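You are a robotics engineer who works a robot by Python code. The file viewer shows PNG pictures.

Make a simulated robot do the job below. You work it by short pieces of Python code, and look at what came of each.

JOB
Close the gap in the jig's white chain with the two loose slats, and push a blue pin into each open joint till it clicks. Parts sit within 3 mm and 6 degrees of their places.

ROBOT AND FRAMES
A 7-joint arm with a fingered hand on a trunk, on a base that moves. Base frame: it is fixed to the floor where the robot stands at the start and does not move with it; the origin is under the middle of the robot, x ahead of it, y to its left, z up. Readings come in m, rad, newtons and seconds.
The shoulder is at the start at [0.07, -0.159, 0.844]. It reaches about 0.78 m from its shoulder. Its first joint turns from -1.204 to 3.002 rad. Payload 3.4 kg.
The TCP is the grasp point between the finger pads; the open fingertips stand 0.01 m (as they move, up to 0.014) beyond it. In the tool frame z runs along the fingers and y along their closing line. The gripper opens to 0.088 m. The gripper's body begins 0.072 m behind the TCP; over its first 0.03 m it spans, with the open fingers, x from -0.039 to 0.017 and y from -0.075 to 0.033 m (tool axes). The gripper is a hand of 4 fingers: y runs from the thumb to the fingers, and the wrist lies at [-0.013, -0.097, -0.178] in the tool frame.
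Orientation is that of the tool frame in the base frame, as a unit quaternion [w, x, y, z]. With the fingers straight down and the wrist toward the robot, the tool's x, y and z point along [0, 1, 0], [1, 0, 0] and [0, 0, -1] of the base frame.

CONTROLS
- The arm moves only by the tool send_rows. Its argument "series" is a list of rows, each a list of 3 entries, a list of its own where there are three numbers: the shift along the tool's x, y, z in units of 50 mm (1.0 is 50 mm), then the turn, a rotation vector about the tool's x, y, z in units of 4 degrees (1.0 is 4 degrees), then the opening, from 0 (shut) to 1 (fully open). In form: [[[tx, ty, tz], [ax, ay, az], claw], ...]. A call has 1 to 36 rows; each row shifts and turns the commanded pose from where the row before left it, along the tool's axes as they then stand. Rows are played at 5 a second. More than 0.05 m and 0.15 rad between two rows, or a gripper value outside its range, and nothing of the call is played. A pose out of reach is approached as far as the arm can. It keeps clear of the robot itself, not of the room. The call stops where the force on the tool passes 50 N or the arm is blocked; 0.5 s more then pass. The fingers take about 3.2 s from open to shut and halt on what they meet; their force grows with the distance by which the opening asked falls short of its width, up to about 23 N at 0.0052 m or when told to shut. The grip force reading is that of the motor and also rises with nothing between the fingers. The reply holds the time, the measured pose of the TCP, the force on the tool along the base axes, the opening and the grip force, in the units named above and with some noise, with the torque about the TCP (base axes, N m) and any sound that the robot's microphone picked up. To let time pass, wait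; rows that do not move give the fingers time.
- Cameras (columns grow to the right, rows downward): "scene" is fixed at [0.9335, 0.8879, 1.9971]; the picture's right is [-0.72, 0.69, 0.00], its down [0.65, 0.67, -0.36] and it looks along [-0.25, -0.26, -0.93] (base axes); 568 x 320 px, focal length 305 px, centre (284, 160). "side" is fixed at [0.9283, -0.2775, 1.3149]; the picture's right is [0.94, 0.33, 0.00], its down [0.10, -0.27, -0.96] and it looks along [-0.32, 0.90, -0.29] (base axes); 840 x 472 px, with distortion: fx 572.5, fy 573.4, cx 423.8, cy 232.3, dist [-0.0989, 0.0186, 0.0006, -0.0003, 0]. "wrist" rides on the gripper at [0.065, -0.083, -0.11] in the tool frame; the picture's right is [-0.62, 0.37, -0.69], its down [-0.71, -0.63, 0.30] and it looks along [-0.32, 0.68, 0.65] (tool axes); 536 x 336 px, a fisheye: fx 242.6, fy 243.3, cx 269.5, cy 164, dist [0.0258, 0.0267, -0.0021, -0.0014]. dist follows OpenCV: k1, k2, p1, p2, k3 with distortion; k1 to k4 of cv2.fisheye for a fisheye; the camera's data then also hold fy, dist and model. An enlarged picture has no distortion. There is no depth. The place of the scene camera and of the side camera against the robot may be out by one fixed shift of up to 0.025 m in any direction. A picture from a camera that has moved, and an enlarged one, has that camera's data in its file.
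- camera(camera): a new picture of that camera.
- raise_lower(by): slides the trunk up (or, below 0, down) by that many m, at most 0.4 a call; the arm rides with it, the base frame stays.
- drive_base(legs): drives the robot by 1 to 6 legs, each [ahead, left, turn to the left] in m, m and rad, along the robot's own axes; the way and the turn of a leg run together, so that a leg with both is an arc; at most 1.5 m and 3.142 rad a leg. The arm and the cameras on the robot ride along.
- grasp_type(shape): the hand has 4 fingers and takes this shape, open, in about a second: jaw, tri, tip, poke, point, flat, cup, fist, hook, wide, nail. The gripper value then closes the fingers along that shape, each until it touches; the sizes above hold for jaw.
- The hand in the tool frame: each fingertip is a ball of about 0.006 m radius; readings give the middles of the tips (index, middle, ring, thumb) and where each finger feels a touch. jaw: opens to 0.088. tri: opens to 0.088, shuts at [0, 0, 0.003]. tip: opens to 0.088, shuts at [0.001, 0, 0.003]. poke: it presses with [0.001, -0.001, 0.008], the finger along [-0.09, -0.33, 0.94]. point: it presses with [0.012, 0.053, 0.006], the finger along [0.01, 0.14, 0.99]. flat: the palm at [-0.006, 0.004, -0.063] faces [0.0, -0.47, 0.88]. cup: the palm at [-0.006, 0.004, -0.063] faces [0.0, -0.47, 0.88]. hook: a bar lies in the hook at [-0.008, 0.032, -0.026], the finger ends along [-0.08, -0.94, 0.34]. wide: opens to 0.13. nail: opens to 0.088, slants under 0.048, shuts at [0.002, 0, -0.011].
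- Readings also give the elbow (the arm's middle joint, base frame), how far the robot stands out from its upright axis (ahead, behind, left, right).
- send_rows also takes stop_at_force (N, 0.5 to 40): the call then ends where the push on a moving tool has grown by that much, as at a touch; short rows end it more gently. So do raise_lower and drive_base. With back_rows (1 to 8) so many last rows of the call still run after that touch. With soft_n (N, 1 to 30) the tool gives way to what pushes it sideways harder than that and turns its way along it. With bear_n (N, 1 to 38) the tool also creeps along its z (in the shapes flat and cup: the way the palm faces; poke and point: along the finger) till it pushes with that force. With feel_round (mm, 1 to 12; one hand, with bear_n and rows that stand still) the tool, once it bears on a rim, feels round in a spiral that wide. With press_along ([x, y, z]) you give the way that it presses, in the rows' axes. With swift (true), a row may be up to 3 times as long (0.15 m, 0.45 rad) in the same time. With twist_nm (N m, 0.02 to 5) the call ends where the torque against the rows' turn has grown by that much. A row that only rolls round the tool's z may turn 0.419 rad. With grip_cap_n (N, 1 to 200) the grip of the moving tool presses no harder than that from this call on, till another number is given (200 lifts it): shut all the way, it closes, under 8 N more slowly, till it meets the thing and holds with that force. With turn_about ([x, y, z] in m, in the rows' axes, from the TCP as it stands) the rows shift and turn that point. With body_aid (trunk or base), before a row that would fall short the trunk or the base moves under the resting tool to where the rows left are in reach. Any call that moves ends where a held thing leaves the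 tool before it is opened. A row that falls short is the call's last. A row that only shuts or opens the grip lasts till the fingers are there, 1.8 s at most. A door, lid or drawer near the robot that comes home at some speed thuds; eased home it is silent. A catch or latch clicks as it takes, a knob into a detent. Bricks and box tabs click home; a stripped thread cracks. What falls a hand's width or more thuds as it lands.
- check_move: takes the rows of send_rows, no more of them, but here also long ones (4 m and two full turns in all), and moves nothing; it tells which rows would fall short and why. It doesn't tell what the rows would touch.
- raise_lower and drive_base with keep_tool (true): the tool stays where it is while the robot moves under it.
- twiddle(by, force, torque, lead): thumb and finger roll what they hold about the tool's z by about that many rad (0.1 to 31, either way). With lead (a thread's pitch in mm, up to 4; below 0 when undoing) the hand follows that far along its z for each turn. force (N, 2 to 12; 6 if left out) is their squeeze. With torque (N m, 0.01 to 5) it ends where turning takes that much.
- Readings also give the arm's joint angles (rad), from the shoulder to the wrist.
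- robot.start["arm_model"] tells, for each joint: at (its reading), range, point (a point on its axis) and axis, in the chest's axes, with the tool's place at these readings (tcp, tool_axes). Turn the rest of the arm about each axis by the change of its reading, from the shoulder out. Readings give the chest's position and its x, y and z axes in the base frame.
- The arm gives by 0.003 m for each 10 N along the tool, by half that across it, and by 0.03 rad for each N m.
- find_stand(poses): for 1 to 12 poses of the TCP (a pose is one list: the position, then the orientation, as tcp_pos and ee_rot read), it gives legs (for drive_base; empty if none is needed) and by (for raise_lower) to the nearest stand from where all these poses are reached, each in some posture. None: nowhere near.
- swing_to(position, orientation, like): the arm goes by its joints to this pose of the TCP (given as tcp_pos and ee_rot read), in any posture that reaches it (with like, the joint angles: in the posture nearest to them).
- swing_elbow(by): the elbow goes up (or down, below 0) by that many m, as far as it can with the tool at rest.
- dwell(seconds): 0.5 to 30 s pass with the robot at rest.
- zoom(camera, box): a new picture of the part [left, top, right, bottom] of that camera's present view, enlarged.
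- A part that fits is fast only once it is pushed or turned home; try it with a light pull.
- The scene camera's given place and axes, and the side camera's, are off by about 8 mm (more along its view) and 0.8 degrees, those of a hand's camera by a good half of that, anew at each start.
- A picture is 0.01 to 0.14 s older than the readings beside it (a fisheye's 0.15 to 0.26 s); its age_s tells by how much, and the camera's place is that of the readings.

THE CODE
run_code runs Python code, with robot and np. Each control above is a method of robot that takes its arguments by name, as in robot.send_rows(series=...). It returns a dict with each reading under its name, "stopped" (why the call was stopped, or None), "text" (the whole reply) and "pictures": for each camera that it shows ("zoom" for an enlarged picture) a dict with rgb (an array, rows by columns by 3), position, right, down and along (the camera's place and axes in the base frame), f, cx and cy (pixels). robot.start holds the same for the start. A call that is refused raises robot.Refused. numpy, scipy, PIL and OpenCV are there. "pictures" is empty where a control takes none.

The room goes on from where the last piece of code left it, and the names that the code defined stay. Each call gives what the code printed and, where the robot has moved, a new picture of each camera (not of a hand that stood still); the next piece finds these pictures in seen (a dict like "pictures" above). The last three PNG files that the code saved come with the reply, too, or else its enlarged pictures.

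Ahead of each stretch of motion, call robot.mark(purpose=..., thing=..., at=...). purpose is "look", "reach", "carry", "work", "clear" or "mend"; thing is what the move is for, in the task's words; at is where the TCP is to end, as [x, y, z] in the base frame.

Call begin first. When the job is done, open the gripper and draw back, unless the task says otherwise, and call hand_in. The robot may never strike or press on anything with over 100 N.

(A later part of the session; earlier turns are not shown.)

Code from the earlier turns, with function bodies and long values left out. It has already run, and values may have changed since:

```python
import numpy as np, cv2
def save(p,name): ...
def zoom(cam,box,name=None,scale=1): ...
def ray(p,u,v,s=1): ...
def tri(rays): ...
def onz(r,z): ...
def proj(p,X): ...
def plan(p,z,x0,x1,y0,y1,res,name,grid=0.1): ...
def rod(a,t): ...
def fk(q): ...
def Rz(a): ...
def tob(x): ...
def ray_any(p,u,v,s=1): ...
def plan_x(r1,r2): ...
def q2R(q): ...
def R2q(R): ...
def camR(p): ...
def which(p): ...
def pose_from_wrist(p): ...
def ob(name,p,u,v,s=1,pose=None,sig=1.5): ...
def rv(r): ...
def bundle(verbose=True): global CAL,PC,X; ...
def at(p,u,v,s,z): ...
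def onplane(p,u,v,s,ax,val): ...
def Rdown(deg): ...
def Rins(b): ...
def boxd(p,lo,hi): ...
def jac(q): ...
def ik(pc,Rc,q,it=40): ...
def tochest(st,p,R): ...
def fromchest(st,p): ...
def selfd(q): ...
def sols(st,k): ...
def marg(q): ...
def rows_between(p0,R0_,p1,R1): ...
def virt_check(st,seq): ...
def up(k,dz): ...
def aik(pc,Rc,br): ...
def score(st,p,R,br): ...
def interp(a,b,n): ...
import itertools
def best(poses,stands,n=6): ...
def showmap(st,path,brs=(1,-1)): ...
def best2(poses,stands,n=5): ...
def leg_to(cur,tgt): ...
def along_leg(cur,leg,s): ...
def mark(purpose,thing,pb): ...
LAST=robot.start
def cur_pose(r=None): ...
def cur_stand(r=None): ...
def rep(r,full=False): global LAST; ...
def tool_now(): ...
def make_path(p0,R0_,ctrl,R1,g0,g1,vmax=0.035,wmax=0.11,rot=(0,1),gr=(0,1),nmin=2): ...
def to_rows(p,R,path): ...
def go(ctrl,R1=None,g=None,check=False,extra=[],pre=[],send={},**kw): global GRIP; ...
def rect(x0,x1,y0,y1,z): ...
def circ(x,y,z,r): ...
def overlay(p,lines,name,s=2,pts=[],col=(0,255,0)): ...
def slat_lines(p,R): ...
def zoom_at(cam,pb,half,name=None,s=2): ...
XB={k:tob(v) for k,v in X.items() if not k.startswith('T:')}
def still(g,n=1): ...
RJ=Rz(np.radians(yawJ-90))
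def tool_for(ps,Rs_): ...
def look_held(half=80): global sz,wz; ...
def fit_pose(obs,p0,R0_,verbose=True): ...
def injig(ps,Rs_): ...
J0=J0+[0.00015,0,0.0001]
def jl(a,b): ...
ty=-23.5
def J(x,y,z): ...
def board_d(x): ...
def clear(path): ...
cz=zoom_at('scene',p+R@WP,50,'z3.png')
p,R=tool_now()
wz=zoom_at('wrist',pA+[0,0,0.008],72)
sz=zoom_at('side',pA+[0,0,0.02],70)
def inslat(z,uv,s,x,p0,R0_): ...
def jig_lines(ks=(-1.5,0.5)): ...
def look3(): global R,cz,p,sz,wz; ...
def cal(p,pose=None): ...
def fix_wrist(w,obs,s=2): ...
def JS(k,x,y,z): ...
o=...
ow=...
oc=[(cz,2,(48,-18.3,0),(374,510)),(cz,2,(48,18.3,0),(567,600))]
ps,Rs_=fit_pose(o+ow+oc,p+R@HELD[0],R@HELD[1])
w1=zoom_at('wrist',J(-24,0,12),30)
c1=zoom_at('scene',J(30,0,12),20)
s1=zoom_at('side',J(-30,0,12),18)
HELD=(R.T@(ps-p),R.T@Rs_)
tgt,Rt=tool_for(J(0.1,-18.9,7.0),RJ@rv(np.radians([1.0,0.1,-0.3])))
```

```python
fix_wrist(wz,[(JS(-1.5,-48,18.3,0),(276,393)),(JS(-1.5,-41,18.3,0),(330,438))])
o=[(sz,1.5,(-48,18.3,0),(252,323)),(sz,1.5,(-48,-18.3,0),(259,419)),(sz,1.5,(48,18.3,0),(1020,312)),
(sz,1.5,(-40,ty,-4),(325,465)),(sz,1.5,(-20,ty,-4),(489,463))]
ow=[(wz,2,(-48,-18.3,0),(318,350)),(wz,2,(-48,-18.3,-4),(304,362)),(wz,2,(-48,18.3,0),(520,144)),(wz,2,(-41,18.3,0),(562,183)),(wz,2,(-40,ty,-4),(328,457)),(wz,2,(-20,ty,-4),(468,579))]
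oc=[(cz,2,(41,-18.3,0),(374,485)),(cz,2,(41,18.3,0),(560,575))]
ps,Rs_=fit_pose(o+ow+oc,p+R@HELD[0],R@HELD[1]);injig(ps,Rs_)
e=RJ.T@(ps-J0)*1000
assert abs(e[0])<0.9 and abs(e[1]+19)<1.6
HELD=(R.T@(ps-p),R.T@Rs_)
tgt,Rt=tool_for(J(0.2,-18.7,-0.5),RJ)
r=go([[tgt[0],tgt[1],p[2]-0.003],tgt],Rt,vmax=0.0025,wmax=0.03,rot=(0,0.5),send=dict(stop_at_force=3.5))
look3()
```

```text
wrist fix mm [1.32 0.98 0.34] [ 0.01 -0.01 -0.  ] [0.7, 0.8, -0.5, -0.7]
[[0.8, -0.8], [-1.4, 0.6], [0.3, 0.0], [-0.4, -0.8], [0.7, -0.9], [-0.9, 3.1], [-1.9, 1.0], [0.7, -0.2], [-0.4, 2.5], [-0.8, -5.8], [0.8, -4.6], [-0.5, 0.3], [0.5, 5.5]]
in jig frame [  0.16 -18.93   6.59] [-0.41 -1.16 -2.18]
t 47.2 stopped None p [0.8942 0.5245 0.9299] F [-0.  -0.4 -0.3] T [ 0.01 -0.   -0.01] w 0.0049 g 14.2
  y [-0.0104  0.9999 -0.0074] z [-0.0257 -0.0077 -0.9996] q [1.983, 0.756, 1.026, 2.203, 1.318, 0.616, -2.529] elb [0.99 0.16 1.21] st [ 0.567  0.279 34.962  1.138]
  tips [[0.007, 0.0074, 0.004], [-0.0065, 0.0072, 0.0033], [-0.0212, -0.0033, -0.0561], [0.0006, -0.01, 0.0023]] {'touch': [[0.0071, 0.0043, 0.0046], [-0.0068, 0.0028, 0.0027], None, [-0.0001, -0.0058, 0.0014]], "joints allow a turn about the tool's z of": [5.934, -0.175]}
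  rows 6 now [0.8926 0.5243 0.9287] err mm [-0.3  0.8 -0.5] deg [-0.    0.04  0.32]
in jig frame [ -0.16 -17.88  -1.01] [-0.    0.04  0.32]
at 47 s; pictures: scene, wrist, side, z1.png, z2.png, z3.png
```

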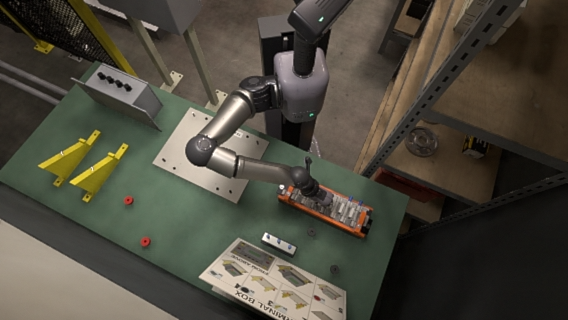

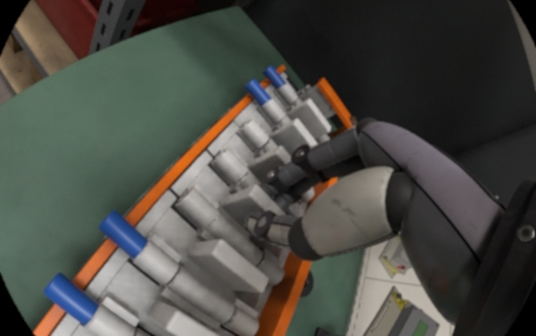

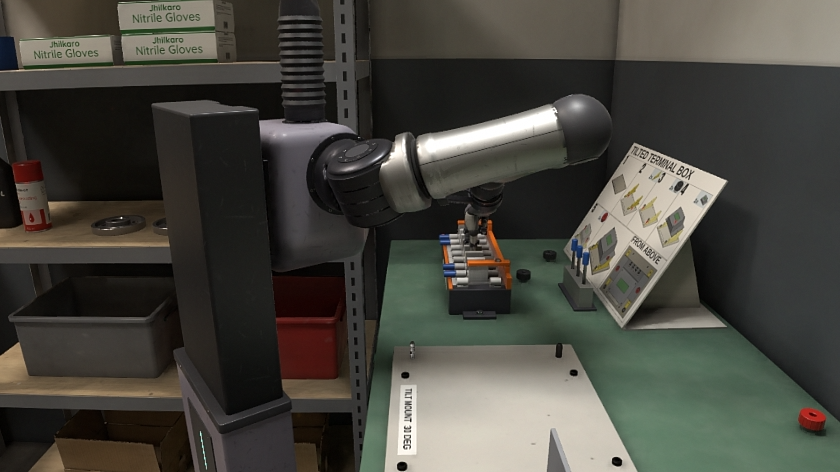

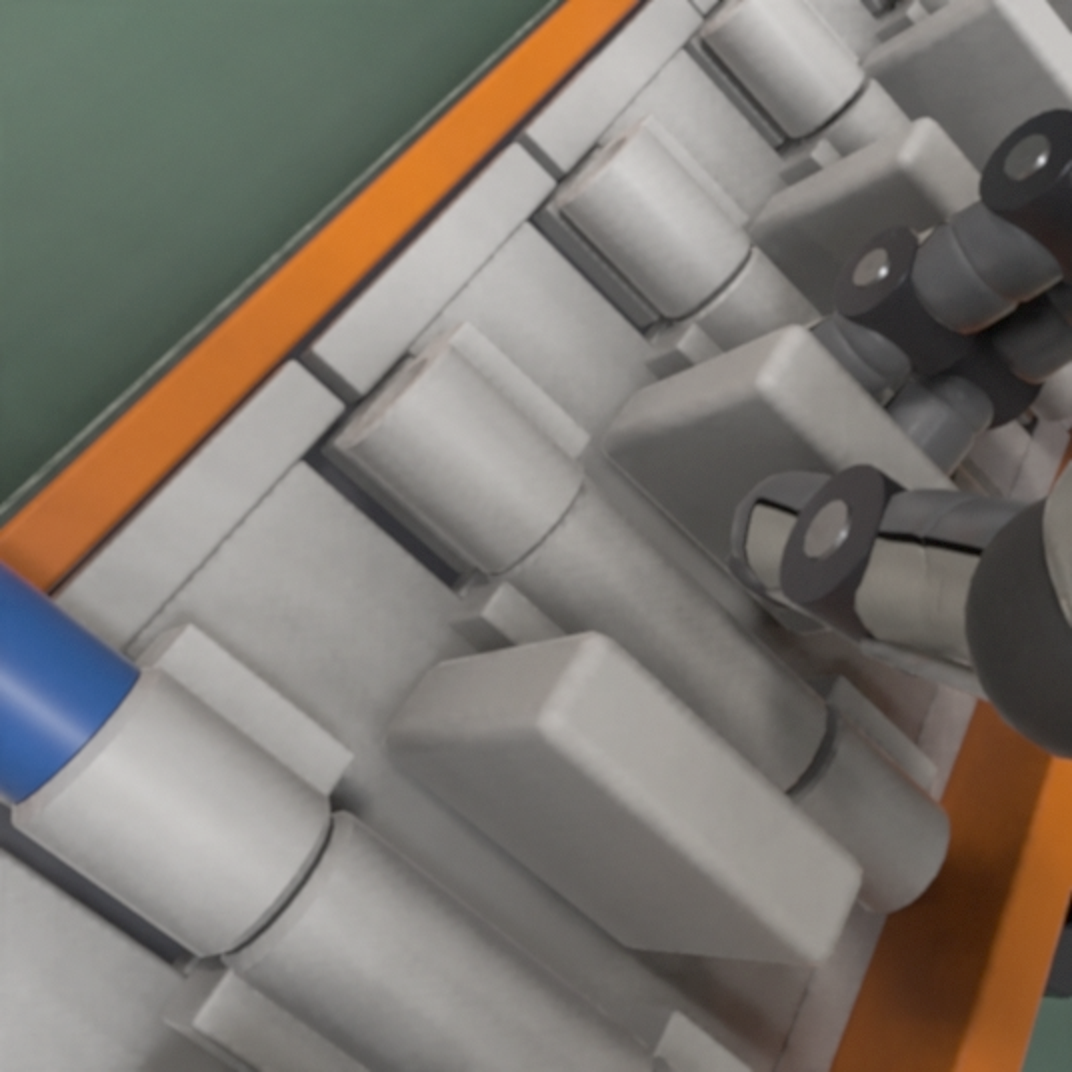

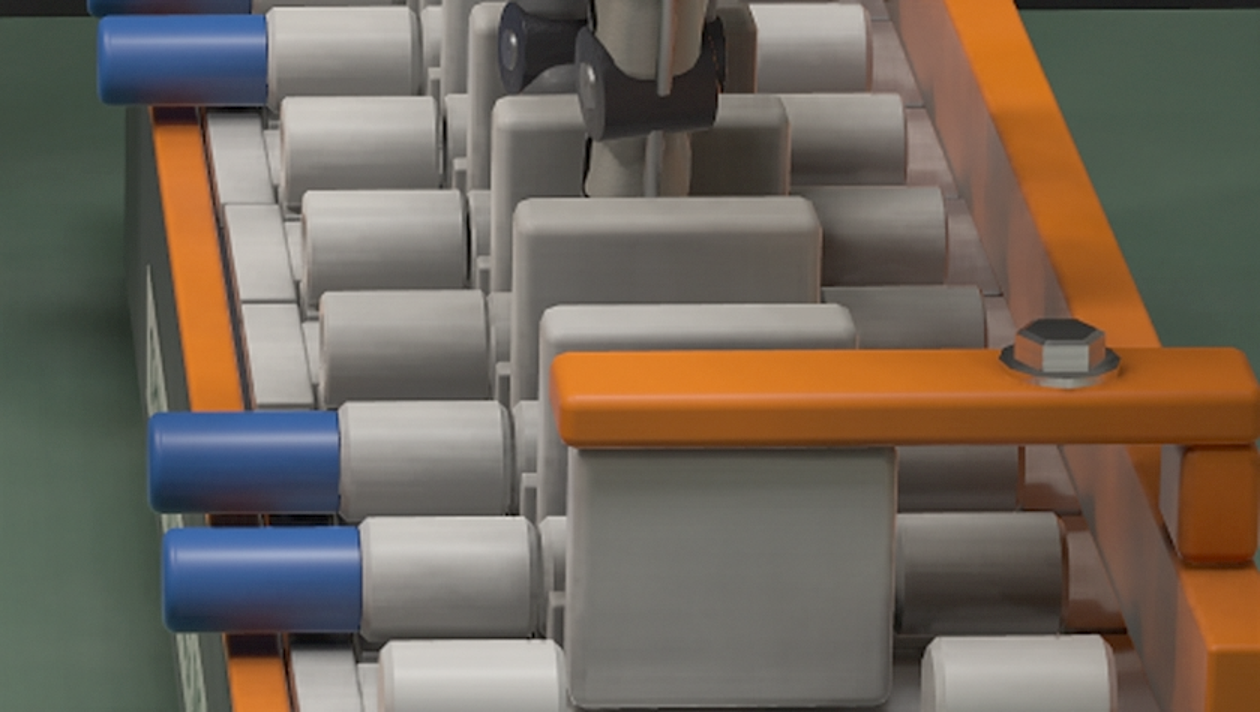

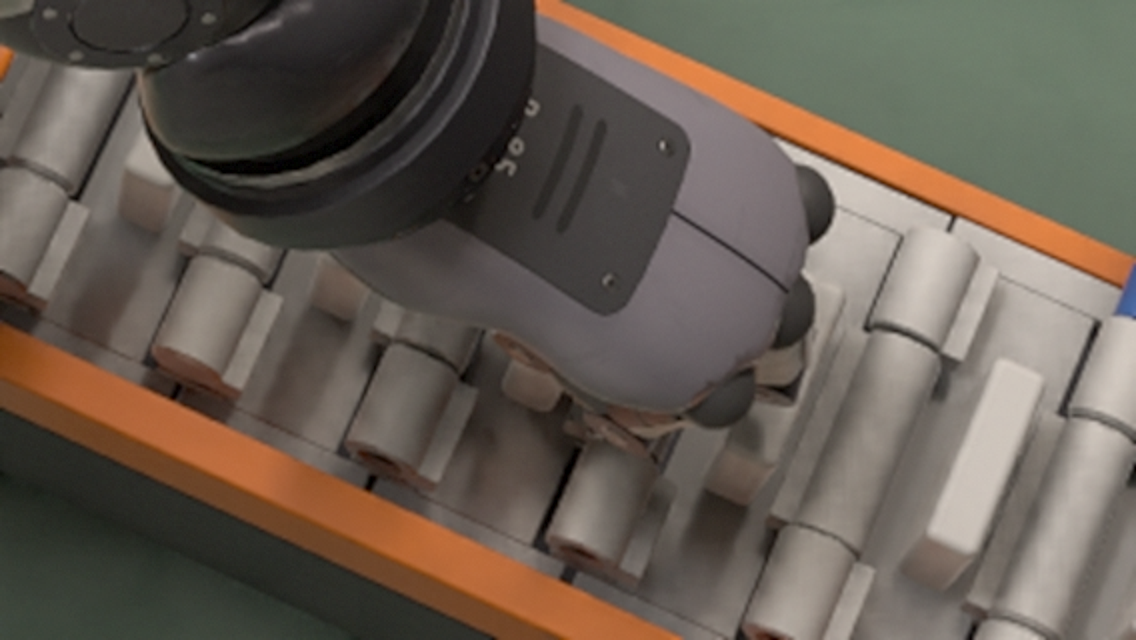

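```python
res_=[]
for yaw in (0,25):
  for b in (35,50,70):
    poses=[([1.094,0.49,1.01],Rdown(yaw)),([0.745,0.504,0.911],Rins(b)),([0.745,0.58,0.911],Rins(b)),([0.825,0.58,0.911],Rins(b)),([0.825,0.504,0.911],Rins(b)),([1.094,0.41,0.952],Rdown(yaw))]
    poses+=interp(([1.094,0.45,1.02],Rdown(yaw)),([0.745,0.54,0.99],Rins(b)),5)[1:4]
    print('yaw',yaw,'b',b)
    best2(poses,itertools.product([0.38,0.42,0.46,0.5],[0.02,0.07,0.12,0.17,0.22],[35,50,65,80],[1.138,1.2]),2)
```

```text
yaw 0 b 35
(0.49, (0.38, 0.12, 80, 1.2), 1, 18, 66)
(0.45, (0.42, 0.12, 80, 1.2), 1, 24, 72)
(0.45, (0.42, 0.07, 80, 1.138), -1, 24, 66)
(0.43, (0.46, 0.07, 80, 1.2), -1, 30, 66)
yaw 0 b 50
(0.36, (0.38, 0.12, 80, 1.2), 1, 6, 42)
(0.34, (0.42, 0.17, 80, 1.2), 1, 12, 42)
(0.5, (0.42, 0.07, 80, 1.2), -1, 30, 78)
(0.49, (0.46, 0.07, 80, 1.2), -1, 36, 84)
yaw 0 b 70
(0.21, (0.38, 0.22, 80, 1.2), 1, 0, 24)
(0.2, (0.42, 0.22, 80, 1.2), 1, 6, 24)
(0.52, (0.38, 0.17, 65, 1.2), -1, 42, 84)
(0.51, (0.46, 0.07, 80, 1.2), -1, 42, 90)
yaw 25 b 35
(0.38, (0.46, 0.07, 80, 1.2), 1, 30, 66)
(0.37, (0.42, 0.07, 80, 1.2), 1, 30, 60)
(0.43, (0.46, 0.02, 80, 1.138), -1, 30, 78)
(0.42, (0.46, 0.02, 80, 1.2), -1, 36, 72)
yaw 25 b 50
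(0.28, (0.42, 0.22, 65, 1.2), 1, 30, 48)
(0.27, (0.38, 0.22, 65, 1.2), 1, 30, 42)
(0.47, (0.46, 0.02, 80, 1.2), -1, 42, 84)
(0.46, (0.42, 0.07, 80, 1.2), -1, 36, 78)
yaw 25 b 70
(0.1, (0.46, 0.22, 80, 1.2), 1, 6, 6)
(0.07, (0.46, 0.12, 50, 1.2), 1, 96, 6)
(0.48, (0.42, 0.07, 80, 1.2), -1, 36, 90)
(0.48, (0.38, 0.17, 65, 1.2), -1, 42, 84)
at 47 s; pictures: none, as the robot has not moved
```

```python
def virt(seq):
    # seq: (stand,p,R); checked from the present posture
    p,R=tool_now();s0=cur_stand();rows=[]
    for st_,pp,RR in seq:
        pc,Rc=tochest(st_,pp,RR);pp=fromchest(s0,pc);RR=Rz(np.radians(s0[2]))@Rc
        rows.append(rows_between(p,R,pp,RR)+[0.2]);p,R=pp,RR
    return robot.check_move(series=rows)['text'].split('\n')[0]
s0=cur_stand();p,R=tool_now();h1=np.array([1.07,0.41,1.02])
for st2 in [(0.42,0.11,80,1.2),(0.44,0.10,78,1.2),(0.42,0.10,80,1.138),(0.45,0.14,65,1.2),(0.43,0.14,65,1.138)]:
    mid=tuple((np.array(s0)+st2)/2);seq=[(s0,p+[0,0,0.07],R),(s0,h1,Rdown(5)),(mid,h1,Rdown(5)),(st2,h1,Rdown(5))]
    for pv,jv in ((0.41,0.504),(0.49,0.58)):
        seq+=[(st2,[1.094,pv,0.953],Rdown(5)),(st2,[1.094,pv,1.01],Rdown(5)),(st2,[0.75,jv,1.0],Rins(35)),(st2,[0.745,jv,0.911],Rins(35)),(st2,[0.828,jv,0.911],Rins(35)),(st2,[0.79,jv,1.0],Rins(35)),(st2,[1.094,pv,1.01],Rdown(5))]
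    print(st2,virt(seq))
mark('clear','near loose slat',p+[0,0,0.06])
r=rep(robot.send_rows(series=still(0.165,1)));GRIP=0.165
assert r['width']>0.012
mark('reach','first blue pin',h1)
r=go([p+[0,0,0.06],p+[0.01,-0.005,0.1],h1],Rdown(5),g=0.27,gr=(0.35,0.8),rot=(0.2,1.0),wmax=0.13)
cj=zoom_at('scene',J(0,0,0),30);overlay(cj,jig_lines((0.5,-0.5)),'z1.png',2)
```

```text
(0.42, 0.11, 80, 1.2) every row is in reach
(0.44, 0.1, 78, 1.2) every row is in reach
(0.42, 0.1, 80, 1.138) every row is in reach
(0.45, 0.14, 65, 1.2) every row is in reach
(0.43, 0.14, 65, 1.138) every row is in reach
t 48.5 stopped None p [0.894  0.5244 0.93  ] F [-0.9  0.1  0.4] T [ 0.01 -0.04  0.  ] w 0.0136 g 0.1
  y [-0.0104  0.9999 -0.0074] z [-0.0257 -0.0077 -0.9996] q [1.983, 0.757, 1.026, 2.203, 1.318, 0.616, -2.529] elb [0.99 0.16 1.21] st [ 0.567  0.279 34.962  1.138]
  tips [[0.0074, 0.0127, 0.0043], [-0.0072, 0.0113, 0.0041], [-0.021, -0.0051, -0.0514], [-0.0001, -0.0134, 0.0037]] {'mean force': [0.07, -0.32, 0.05], 'touch': [None, [-0.0067, 0.0329, -0.0063], None, None], "joints allow a turn about the tool's z of": [5.934, -0.175]}
t 52.3 stopped None p [1.0707 0.4092 1.0225] F [-0.8 -1.1  0.3] T [ 0.01  0.01 -0.03] w 0.022 g 0.0
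  y [ 0.9962  0.0868 -0.0012] z [-0.0008 -0.0056 -1.    ] q [2.334, 0.925, 0.913, 2.114, 1.279, 1.37, -1.477] elb [0.96 0.1  1.25] st [ 0.567  0.279 34.962  1.138]
  tips [[0.0071, 0.0167, 0.0038], [-0.0072, 0.0182, 0.0031], [-0.0216, -0.006, -0.046], [0.0005, -0.0192, 0.0034]] {"joints allow a turn about the tool's z of": [5.411, -1.047]}
  rows 16 now [1.0702 0.4095 1.0202] err mm [ 0.2 -0.5  0.2] deg [-0.26  0.01  0.04]
at 52 s; pictures: scene, wrist, side, z1.png
```

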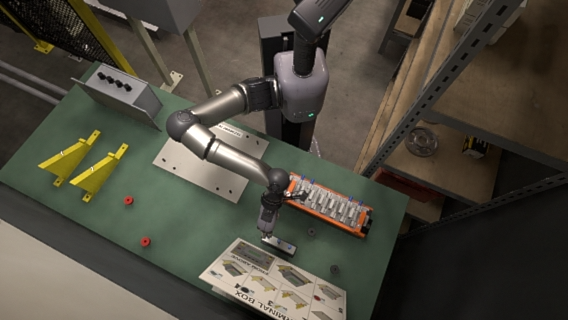

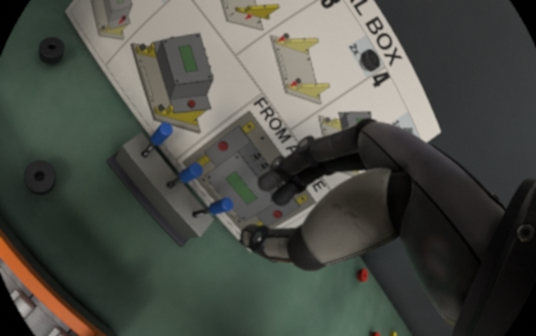

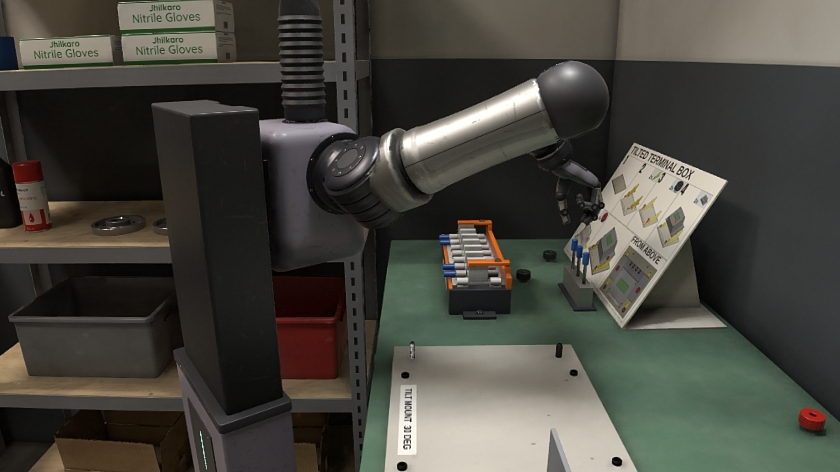

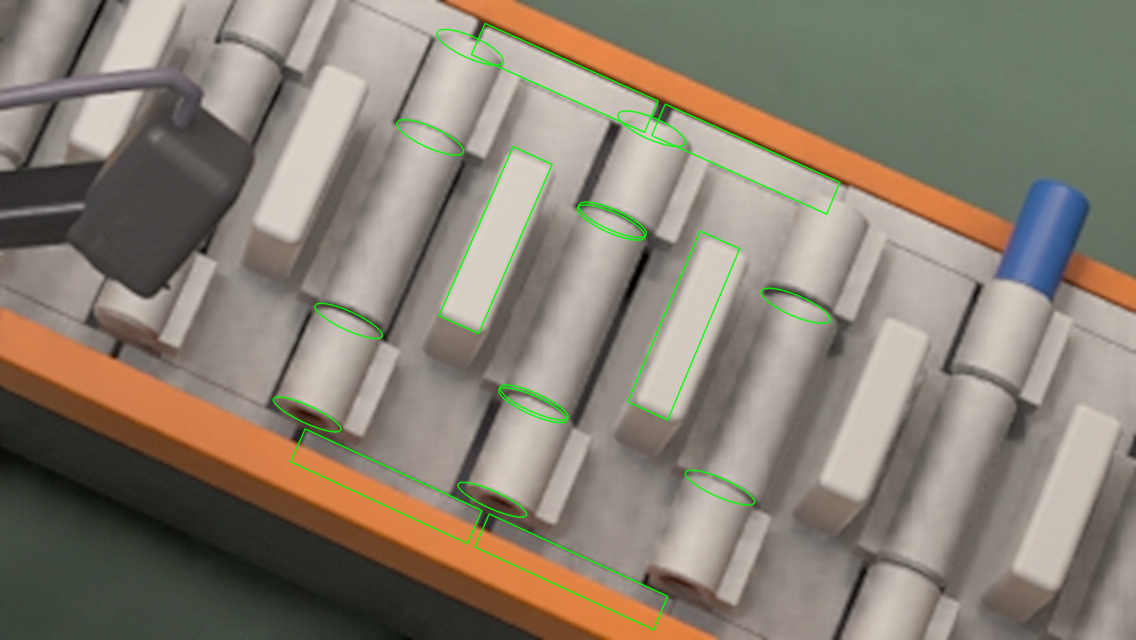

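```python
st2=(0.43,0.10,78,1.138)
showmap(st2,interp(([1.094,0.49,1.02],Rdown(5)),([0.745,0.505,0.99],Rins(35)),6)+interp(([0.745,0.505,0.911],Rins(35)),([0.83,0.581,0.911],Rins(35)),3),brs=(1,))
mark('reach','first blue pin',h1)
r=rep(robot.drive_base(legs=[leg_to(np.array(cur_stand()),st2)],keep_tool=True))
cj=zoom_at('scene',J(0,0,0),30);overlay(cj,[],'z1.png',2)
```

```text
(0.43, 0.1, 78, 1.138) psi -60..180 step 6; col 10 = elbow up, 25 = elbow right
01120....12455555556666555554310......... |  [1.09 0.49 1.02]
..0...135554444444455655443321........... |  [1.02 0.49 1.01]
...012234544444444555433221111........... |  [0.95 0.5  1.01]
.....012234444455544322110000............ |  [0.88 0.5  1.  ]
.......012344444433221000................ |  [0.81 0.5  1.  ]
........011233333321100.................. |  [0.74 0.5  0.99]
.........012344433211000.....000......... |  [0.74 0.5  0.91]
........012345544332100...011110......... |  [0.79 0.54 0.91]
......001234544332110....0122210......... |  [0.83 0.58 0.91]
t 59.0 stopped None p [1.067  0.4187 1.0218] F [-0.5 -0.6 -0.5] T [-0.    0.02  0.  ] w 0.022 g 0.0
  y [ 0.9945  0.1045 -0.0017] z [-0.0016 -0.0012 -1.    ] q [2.587, 1.513, 0.705, 1.518, 1.0, 1.511, -1.909] elb [0.88 0.12 1.16] st [ 0.432  0.097 79.137  1.137]
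  tips [[0.0071, 0.0167, 0.0038], [-0.0072, 0.0182, 0.0031], [-0.0216, -0.006, -0.046], [0.0005, -0.0192, 0.0034]] {}
at 59 s; pictures: scene, wrist, side, z1.png
```

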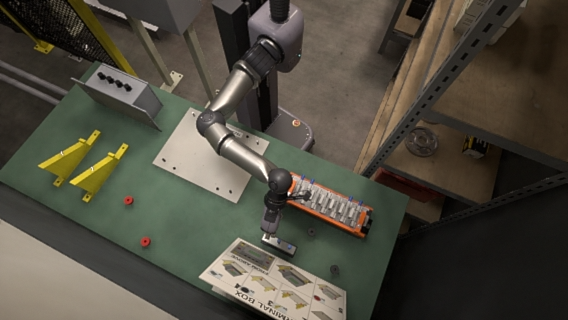

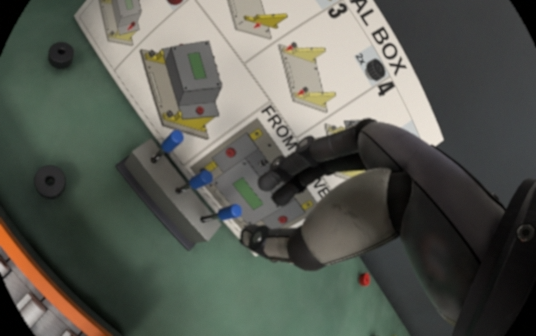

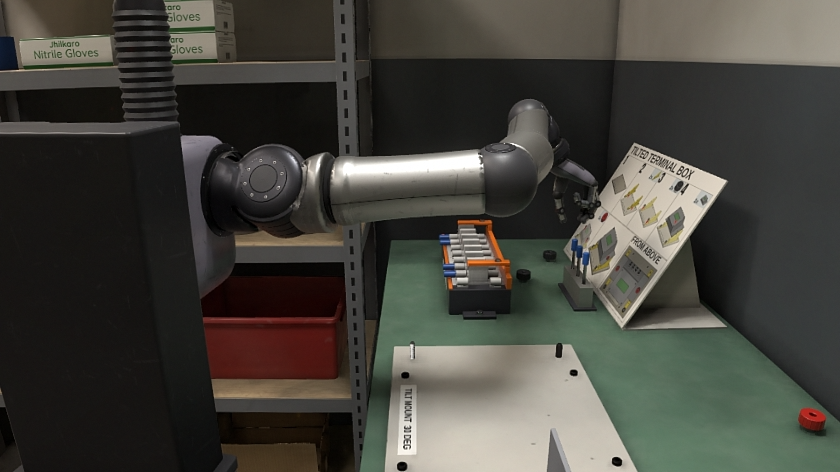

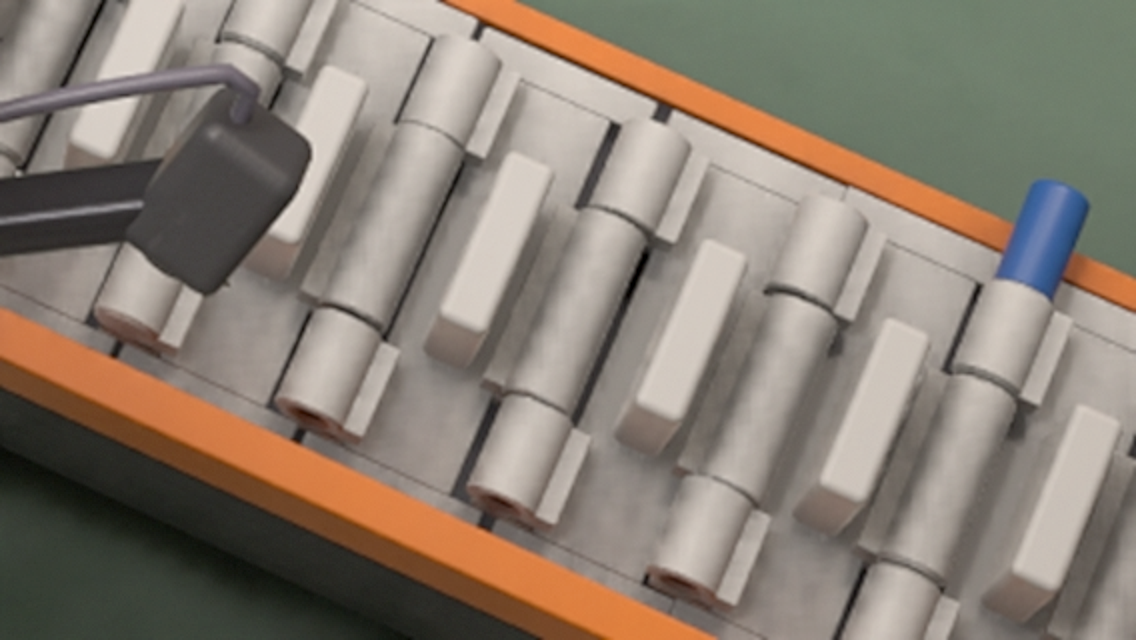

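```python
s0=cur_stand();seq=[]
for pv,jv in ((0.41,0.504),(0.45,0.542),(0.49,0.58)):
    seq+=[(s0,[1.094,pv,1.01],Rdown(5)),(s0,[1.094,pv,0.953],Rdown(5)),(s0,[1.094,pv,1.02],Rdown(5)),(s0,[0.75,jv,1.0],Rins(35)),(s0,[0.745,jv,0.911],Rins(35)),(s0,[0.828,jv,0.911],Rins(35)),(s0,[0.79,jv,1.0],Rins(35))]
print(virt(seq))
def pin_lines(top,d,L=0.1,rs=0.003):
    d=np.array(d)/np.linalg.norm(d);a=np.cross(d,[0,1,0]);a/=np.linalg.norm(a);b=np.cross(d,a);t=np.linspace(0,2*np.pi,25)[:,None]
    c=lambda s,r:top+s*d+r*(np.cos(t)*a+np.sin(t)*b)
    return [c(0.0,0.006),c(0.022,0.006),c(L,rs),np.array([top,top+d*L])]
wz=zoom_at('wrist',XB['pin2']-[0,0,0.01],60);overlay(wz,sum([pin_lines(XB['pin%d'%i],[0,0,-1],0.061) for i in (1,2,3)],[]),'z1.png')
sz=zoom_at('side',XB['pin1']+[0,0,0.02],70);p,R=tool_now();overlay(sz,[],'z2.png',1.5,pts=list(p+np.array(LAST['fingertips'])@R.T))
```

```text
every row is in reach
at 59 s; pictures: scene, wrist, side, z1.png, z2.png
```

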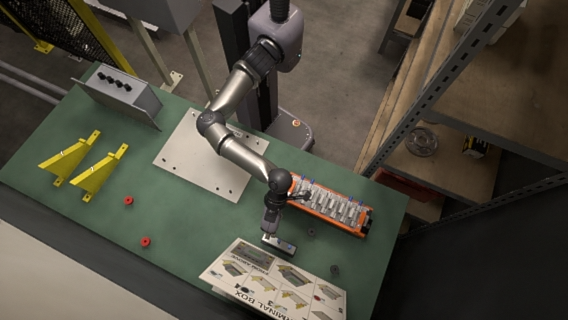

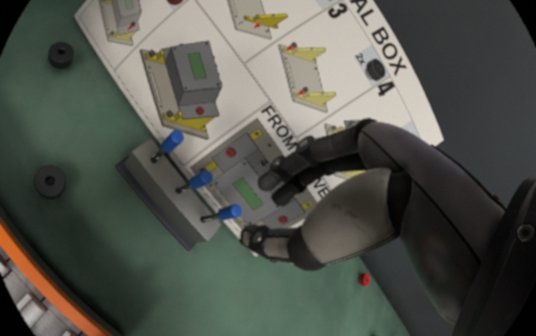

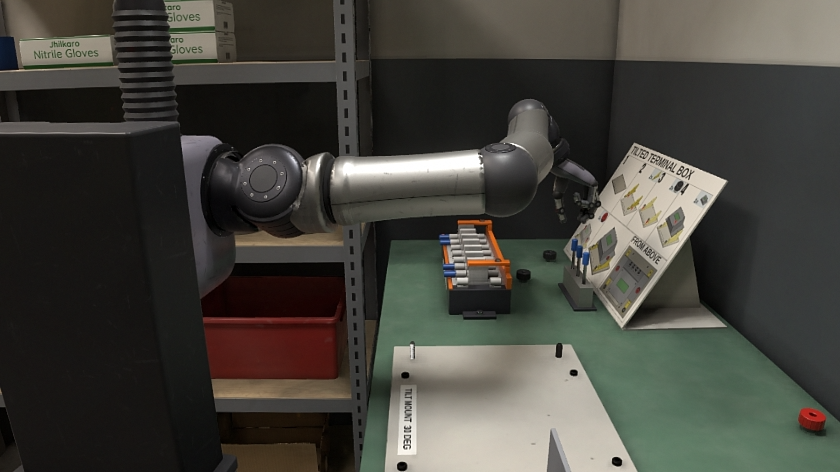

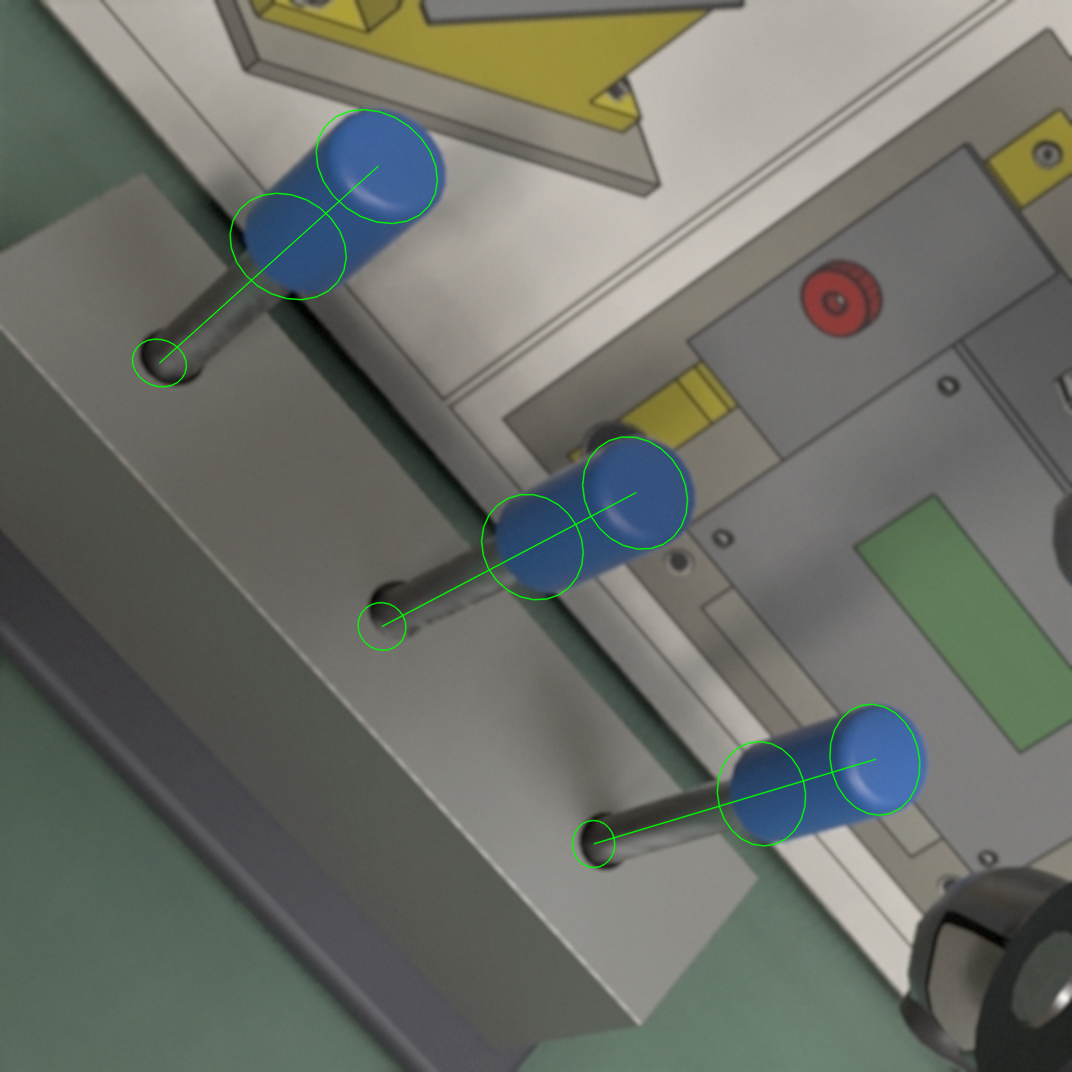

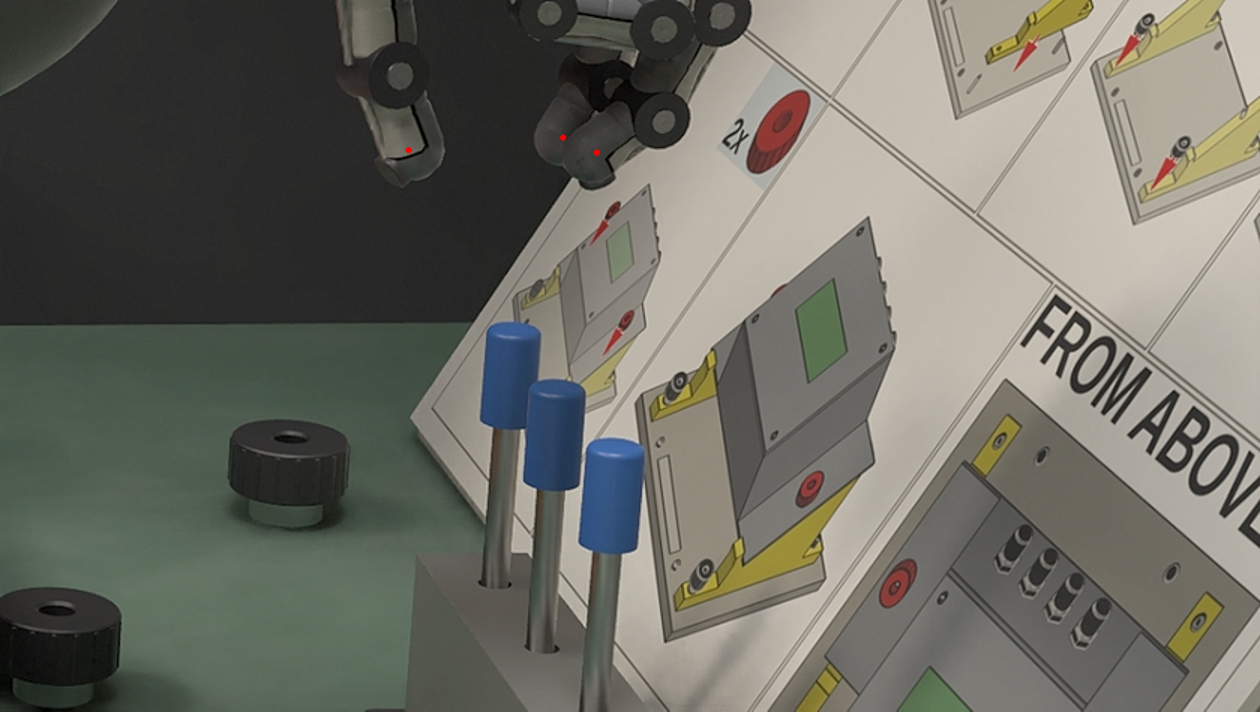

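```python
Rg=Rdown(5);tgt=XB['pin1']+[0.0009,-0.0002,-0.0048]
mark('reach','first blue pin',tgt)
r=go([[tgt[0],tgt[1],1.0],tgt],Rg,vmax=0.02)
def look_pin(top):
    global wz,sz,p,R
    p,R=tool_now();tips=list(p+np.array(LAST['fingertips'])@R.T)
    wz=zoom_at('wrist',top-[0,0,0.015],50);overlay(wz,pin_lines(top,[0,0,-1],0.061),'z1.png',pts=tips+[p+R@[0,0,-0.005]])
    sz=zoom_at('side',top-[0,0,0.005],55);overlay(sz,[],'z2.png',1.5,pts=tips)
look_pin(XB['pin1'])
```

```text
t 60.8 stopped None p [1.0937 0.408  0.951 ] F [-0.2 -0.3  0.9] T [0.01 0.02 0.02] w 0.022 g 0.0
  y [0.9965 0.084  0.0017] z [ 0.0016  0.0012 -1.    ] q [2.48, 1.541, 0.609, 1.45, 0.977, 1.304, -1.848] elb [0.88 0.12 1.14] st [ 0.432  0.097 79.137  1.137]
  tips [[0.0071, 0.0167, 0.0038], [-0.0072, 0.0182, 0.0031], [-0.0216, -0.006, -0.046], [0.0005, -0.0192, 0.0034]] {"joints allow a turn about the tool's z of": [1.222, -0.698]}
  rows 6 now [1.0939 0.4086 0.9502] err mm [-0.5 -0.1 -1.7] deg [ 0.14 -0.22 -0.07]
at 61 s; pictures: scene, wrist, side, z1.png, z2.png
```

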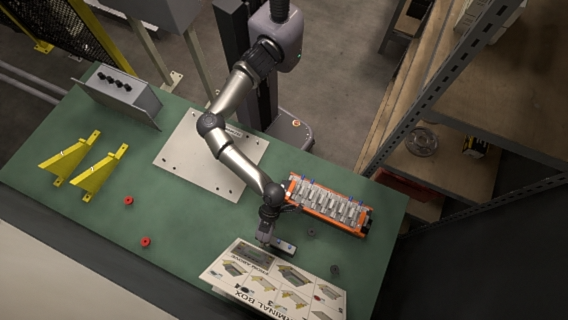

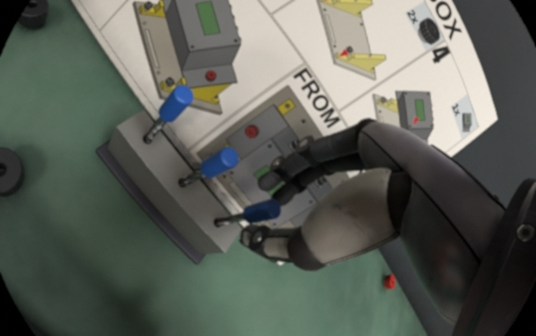

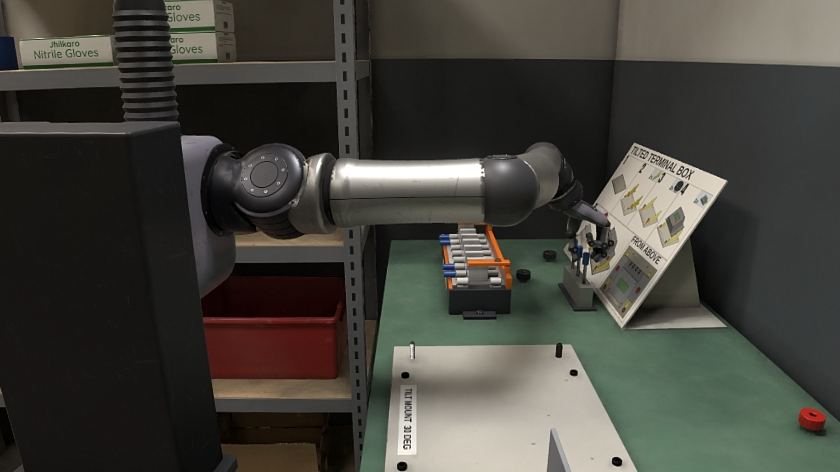

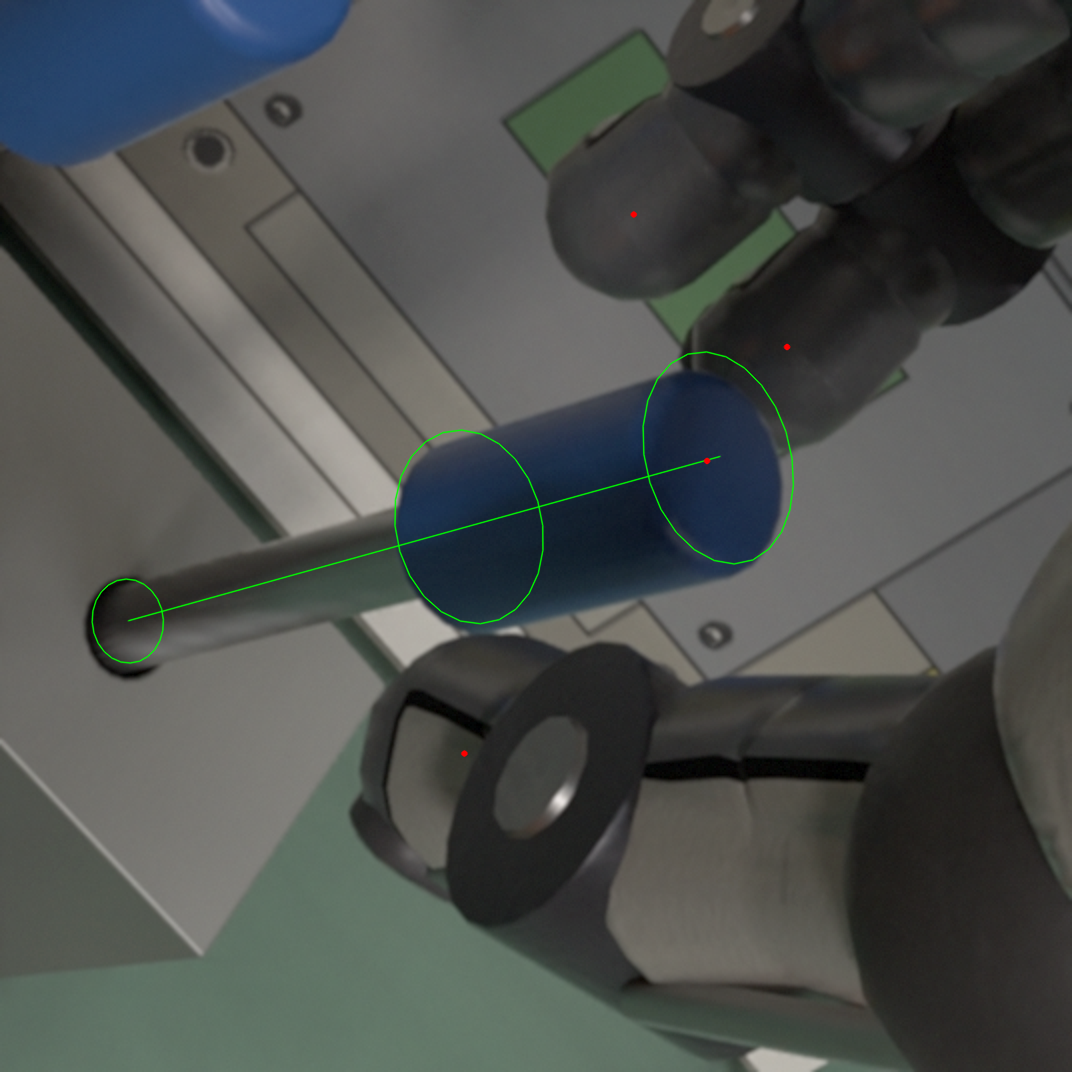

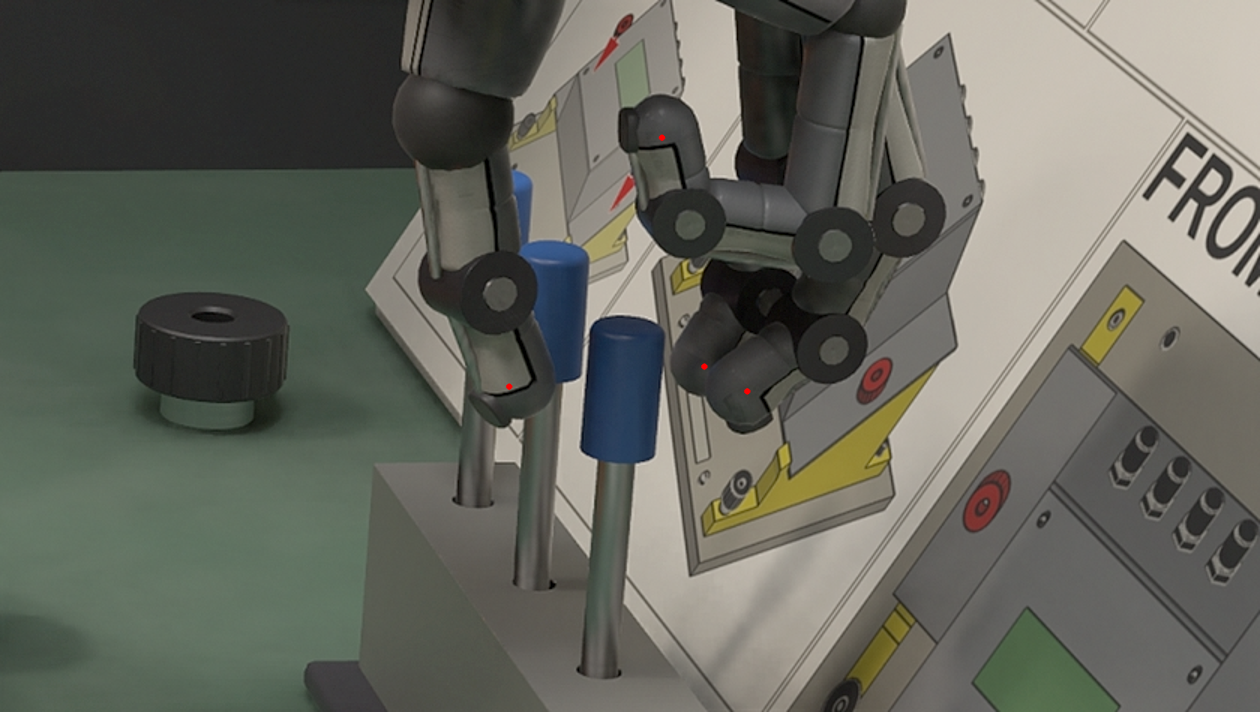

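```python
r=rep(robot.send_rows(series=still(0,2),grip_cap_n=14));GRIP=0
look_pin(XB['pin1'])
```

```text
t 62.7 stopped None p [1.0937 0.408  0.9509] F [ 0.9 -0.2 -0.3] T [-0.03 -0.02 -0.01] w 0.0013 g 11.2
  y [0.9965 0.084  0.0017] z [ 0.0016  0.0012 -1.    ] q [2.48, 1.541, 0.609, 1.45, 0.977, 1.304, -1.848] elb [0.88 0.12 1.14] st [ 0.432  0.097 79.137  1.137]
  tips [[0.0084, 0.0026, 0.0031], [-0.0067, 0.0089, 0.0039], [-0.0216, -0.0063, -0.0517], [0.0008, -0.0087, 0.0022]] {'mean force': [0.22, 0.15, 0.1], 'touch': [[0.0042, 0.0025, 0.0029], [-0.0049, 0.0064, 0.0041], None, [-0.0007, -0.0048, 0.0021]], "joints allow a turn about the tool's z of": [1.222, -0.698]}
at 63 s; pictures: scene, wrist, side, z1.png, z2.png
```

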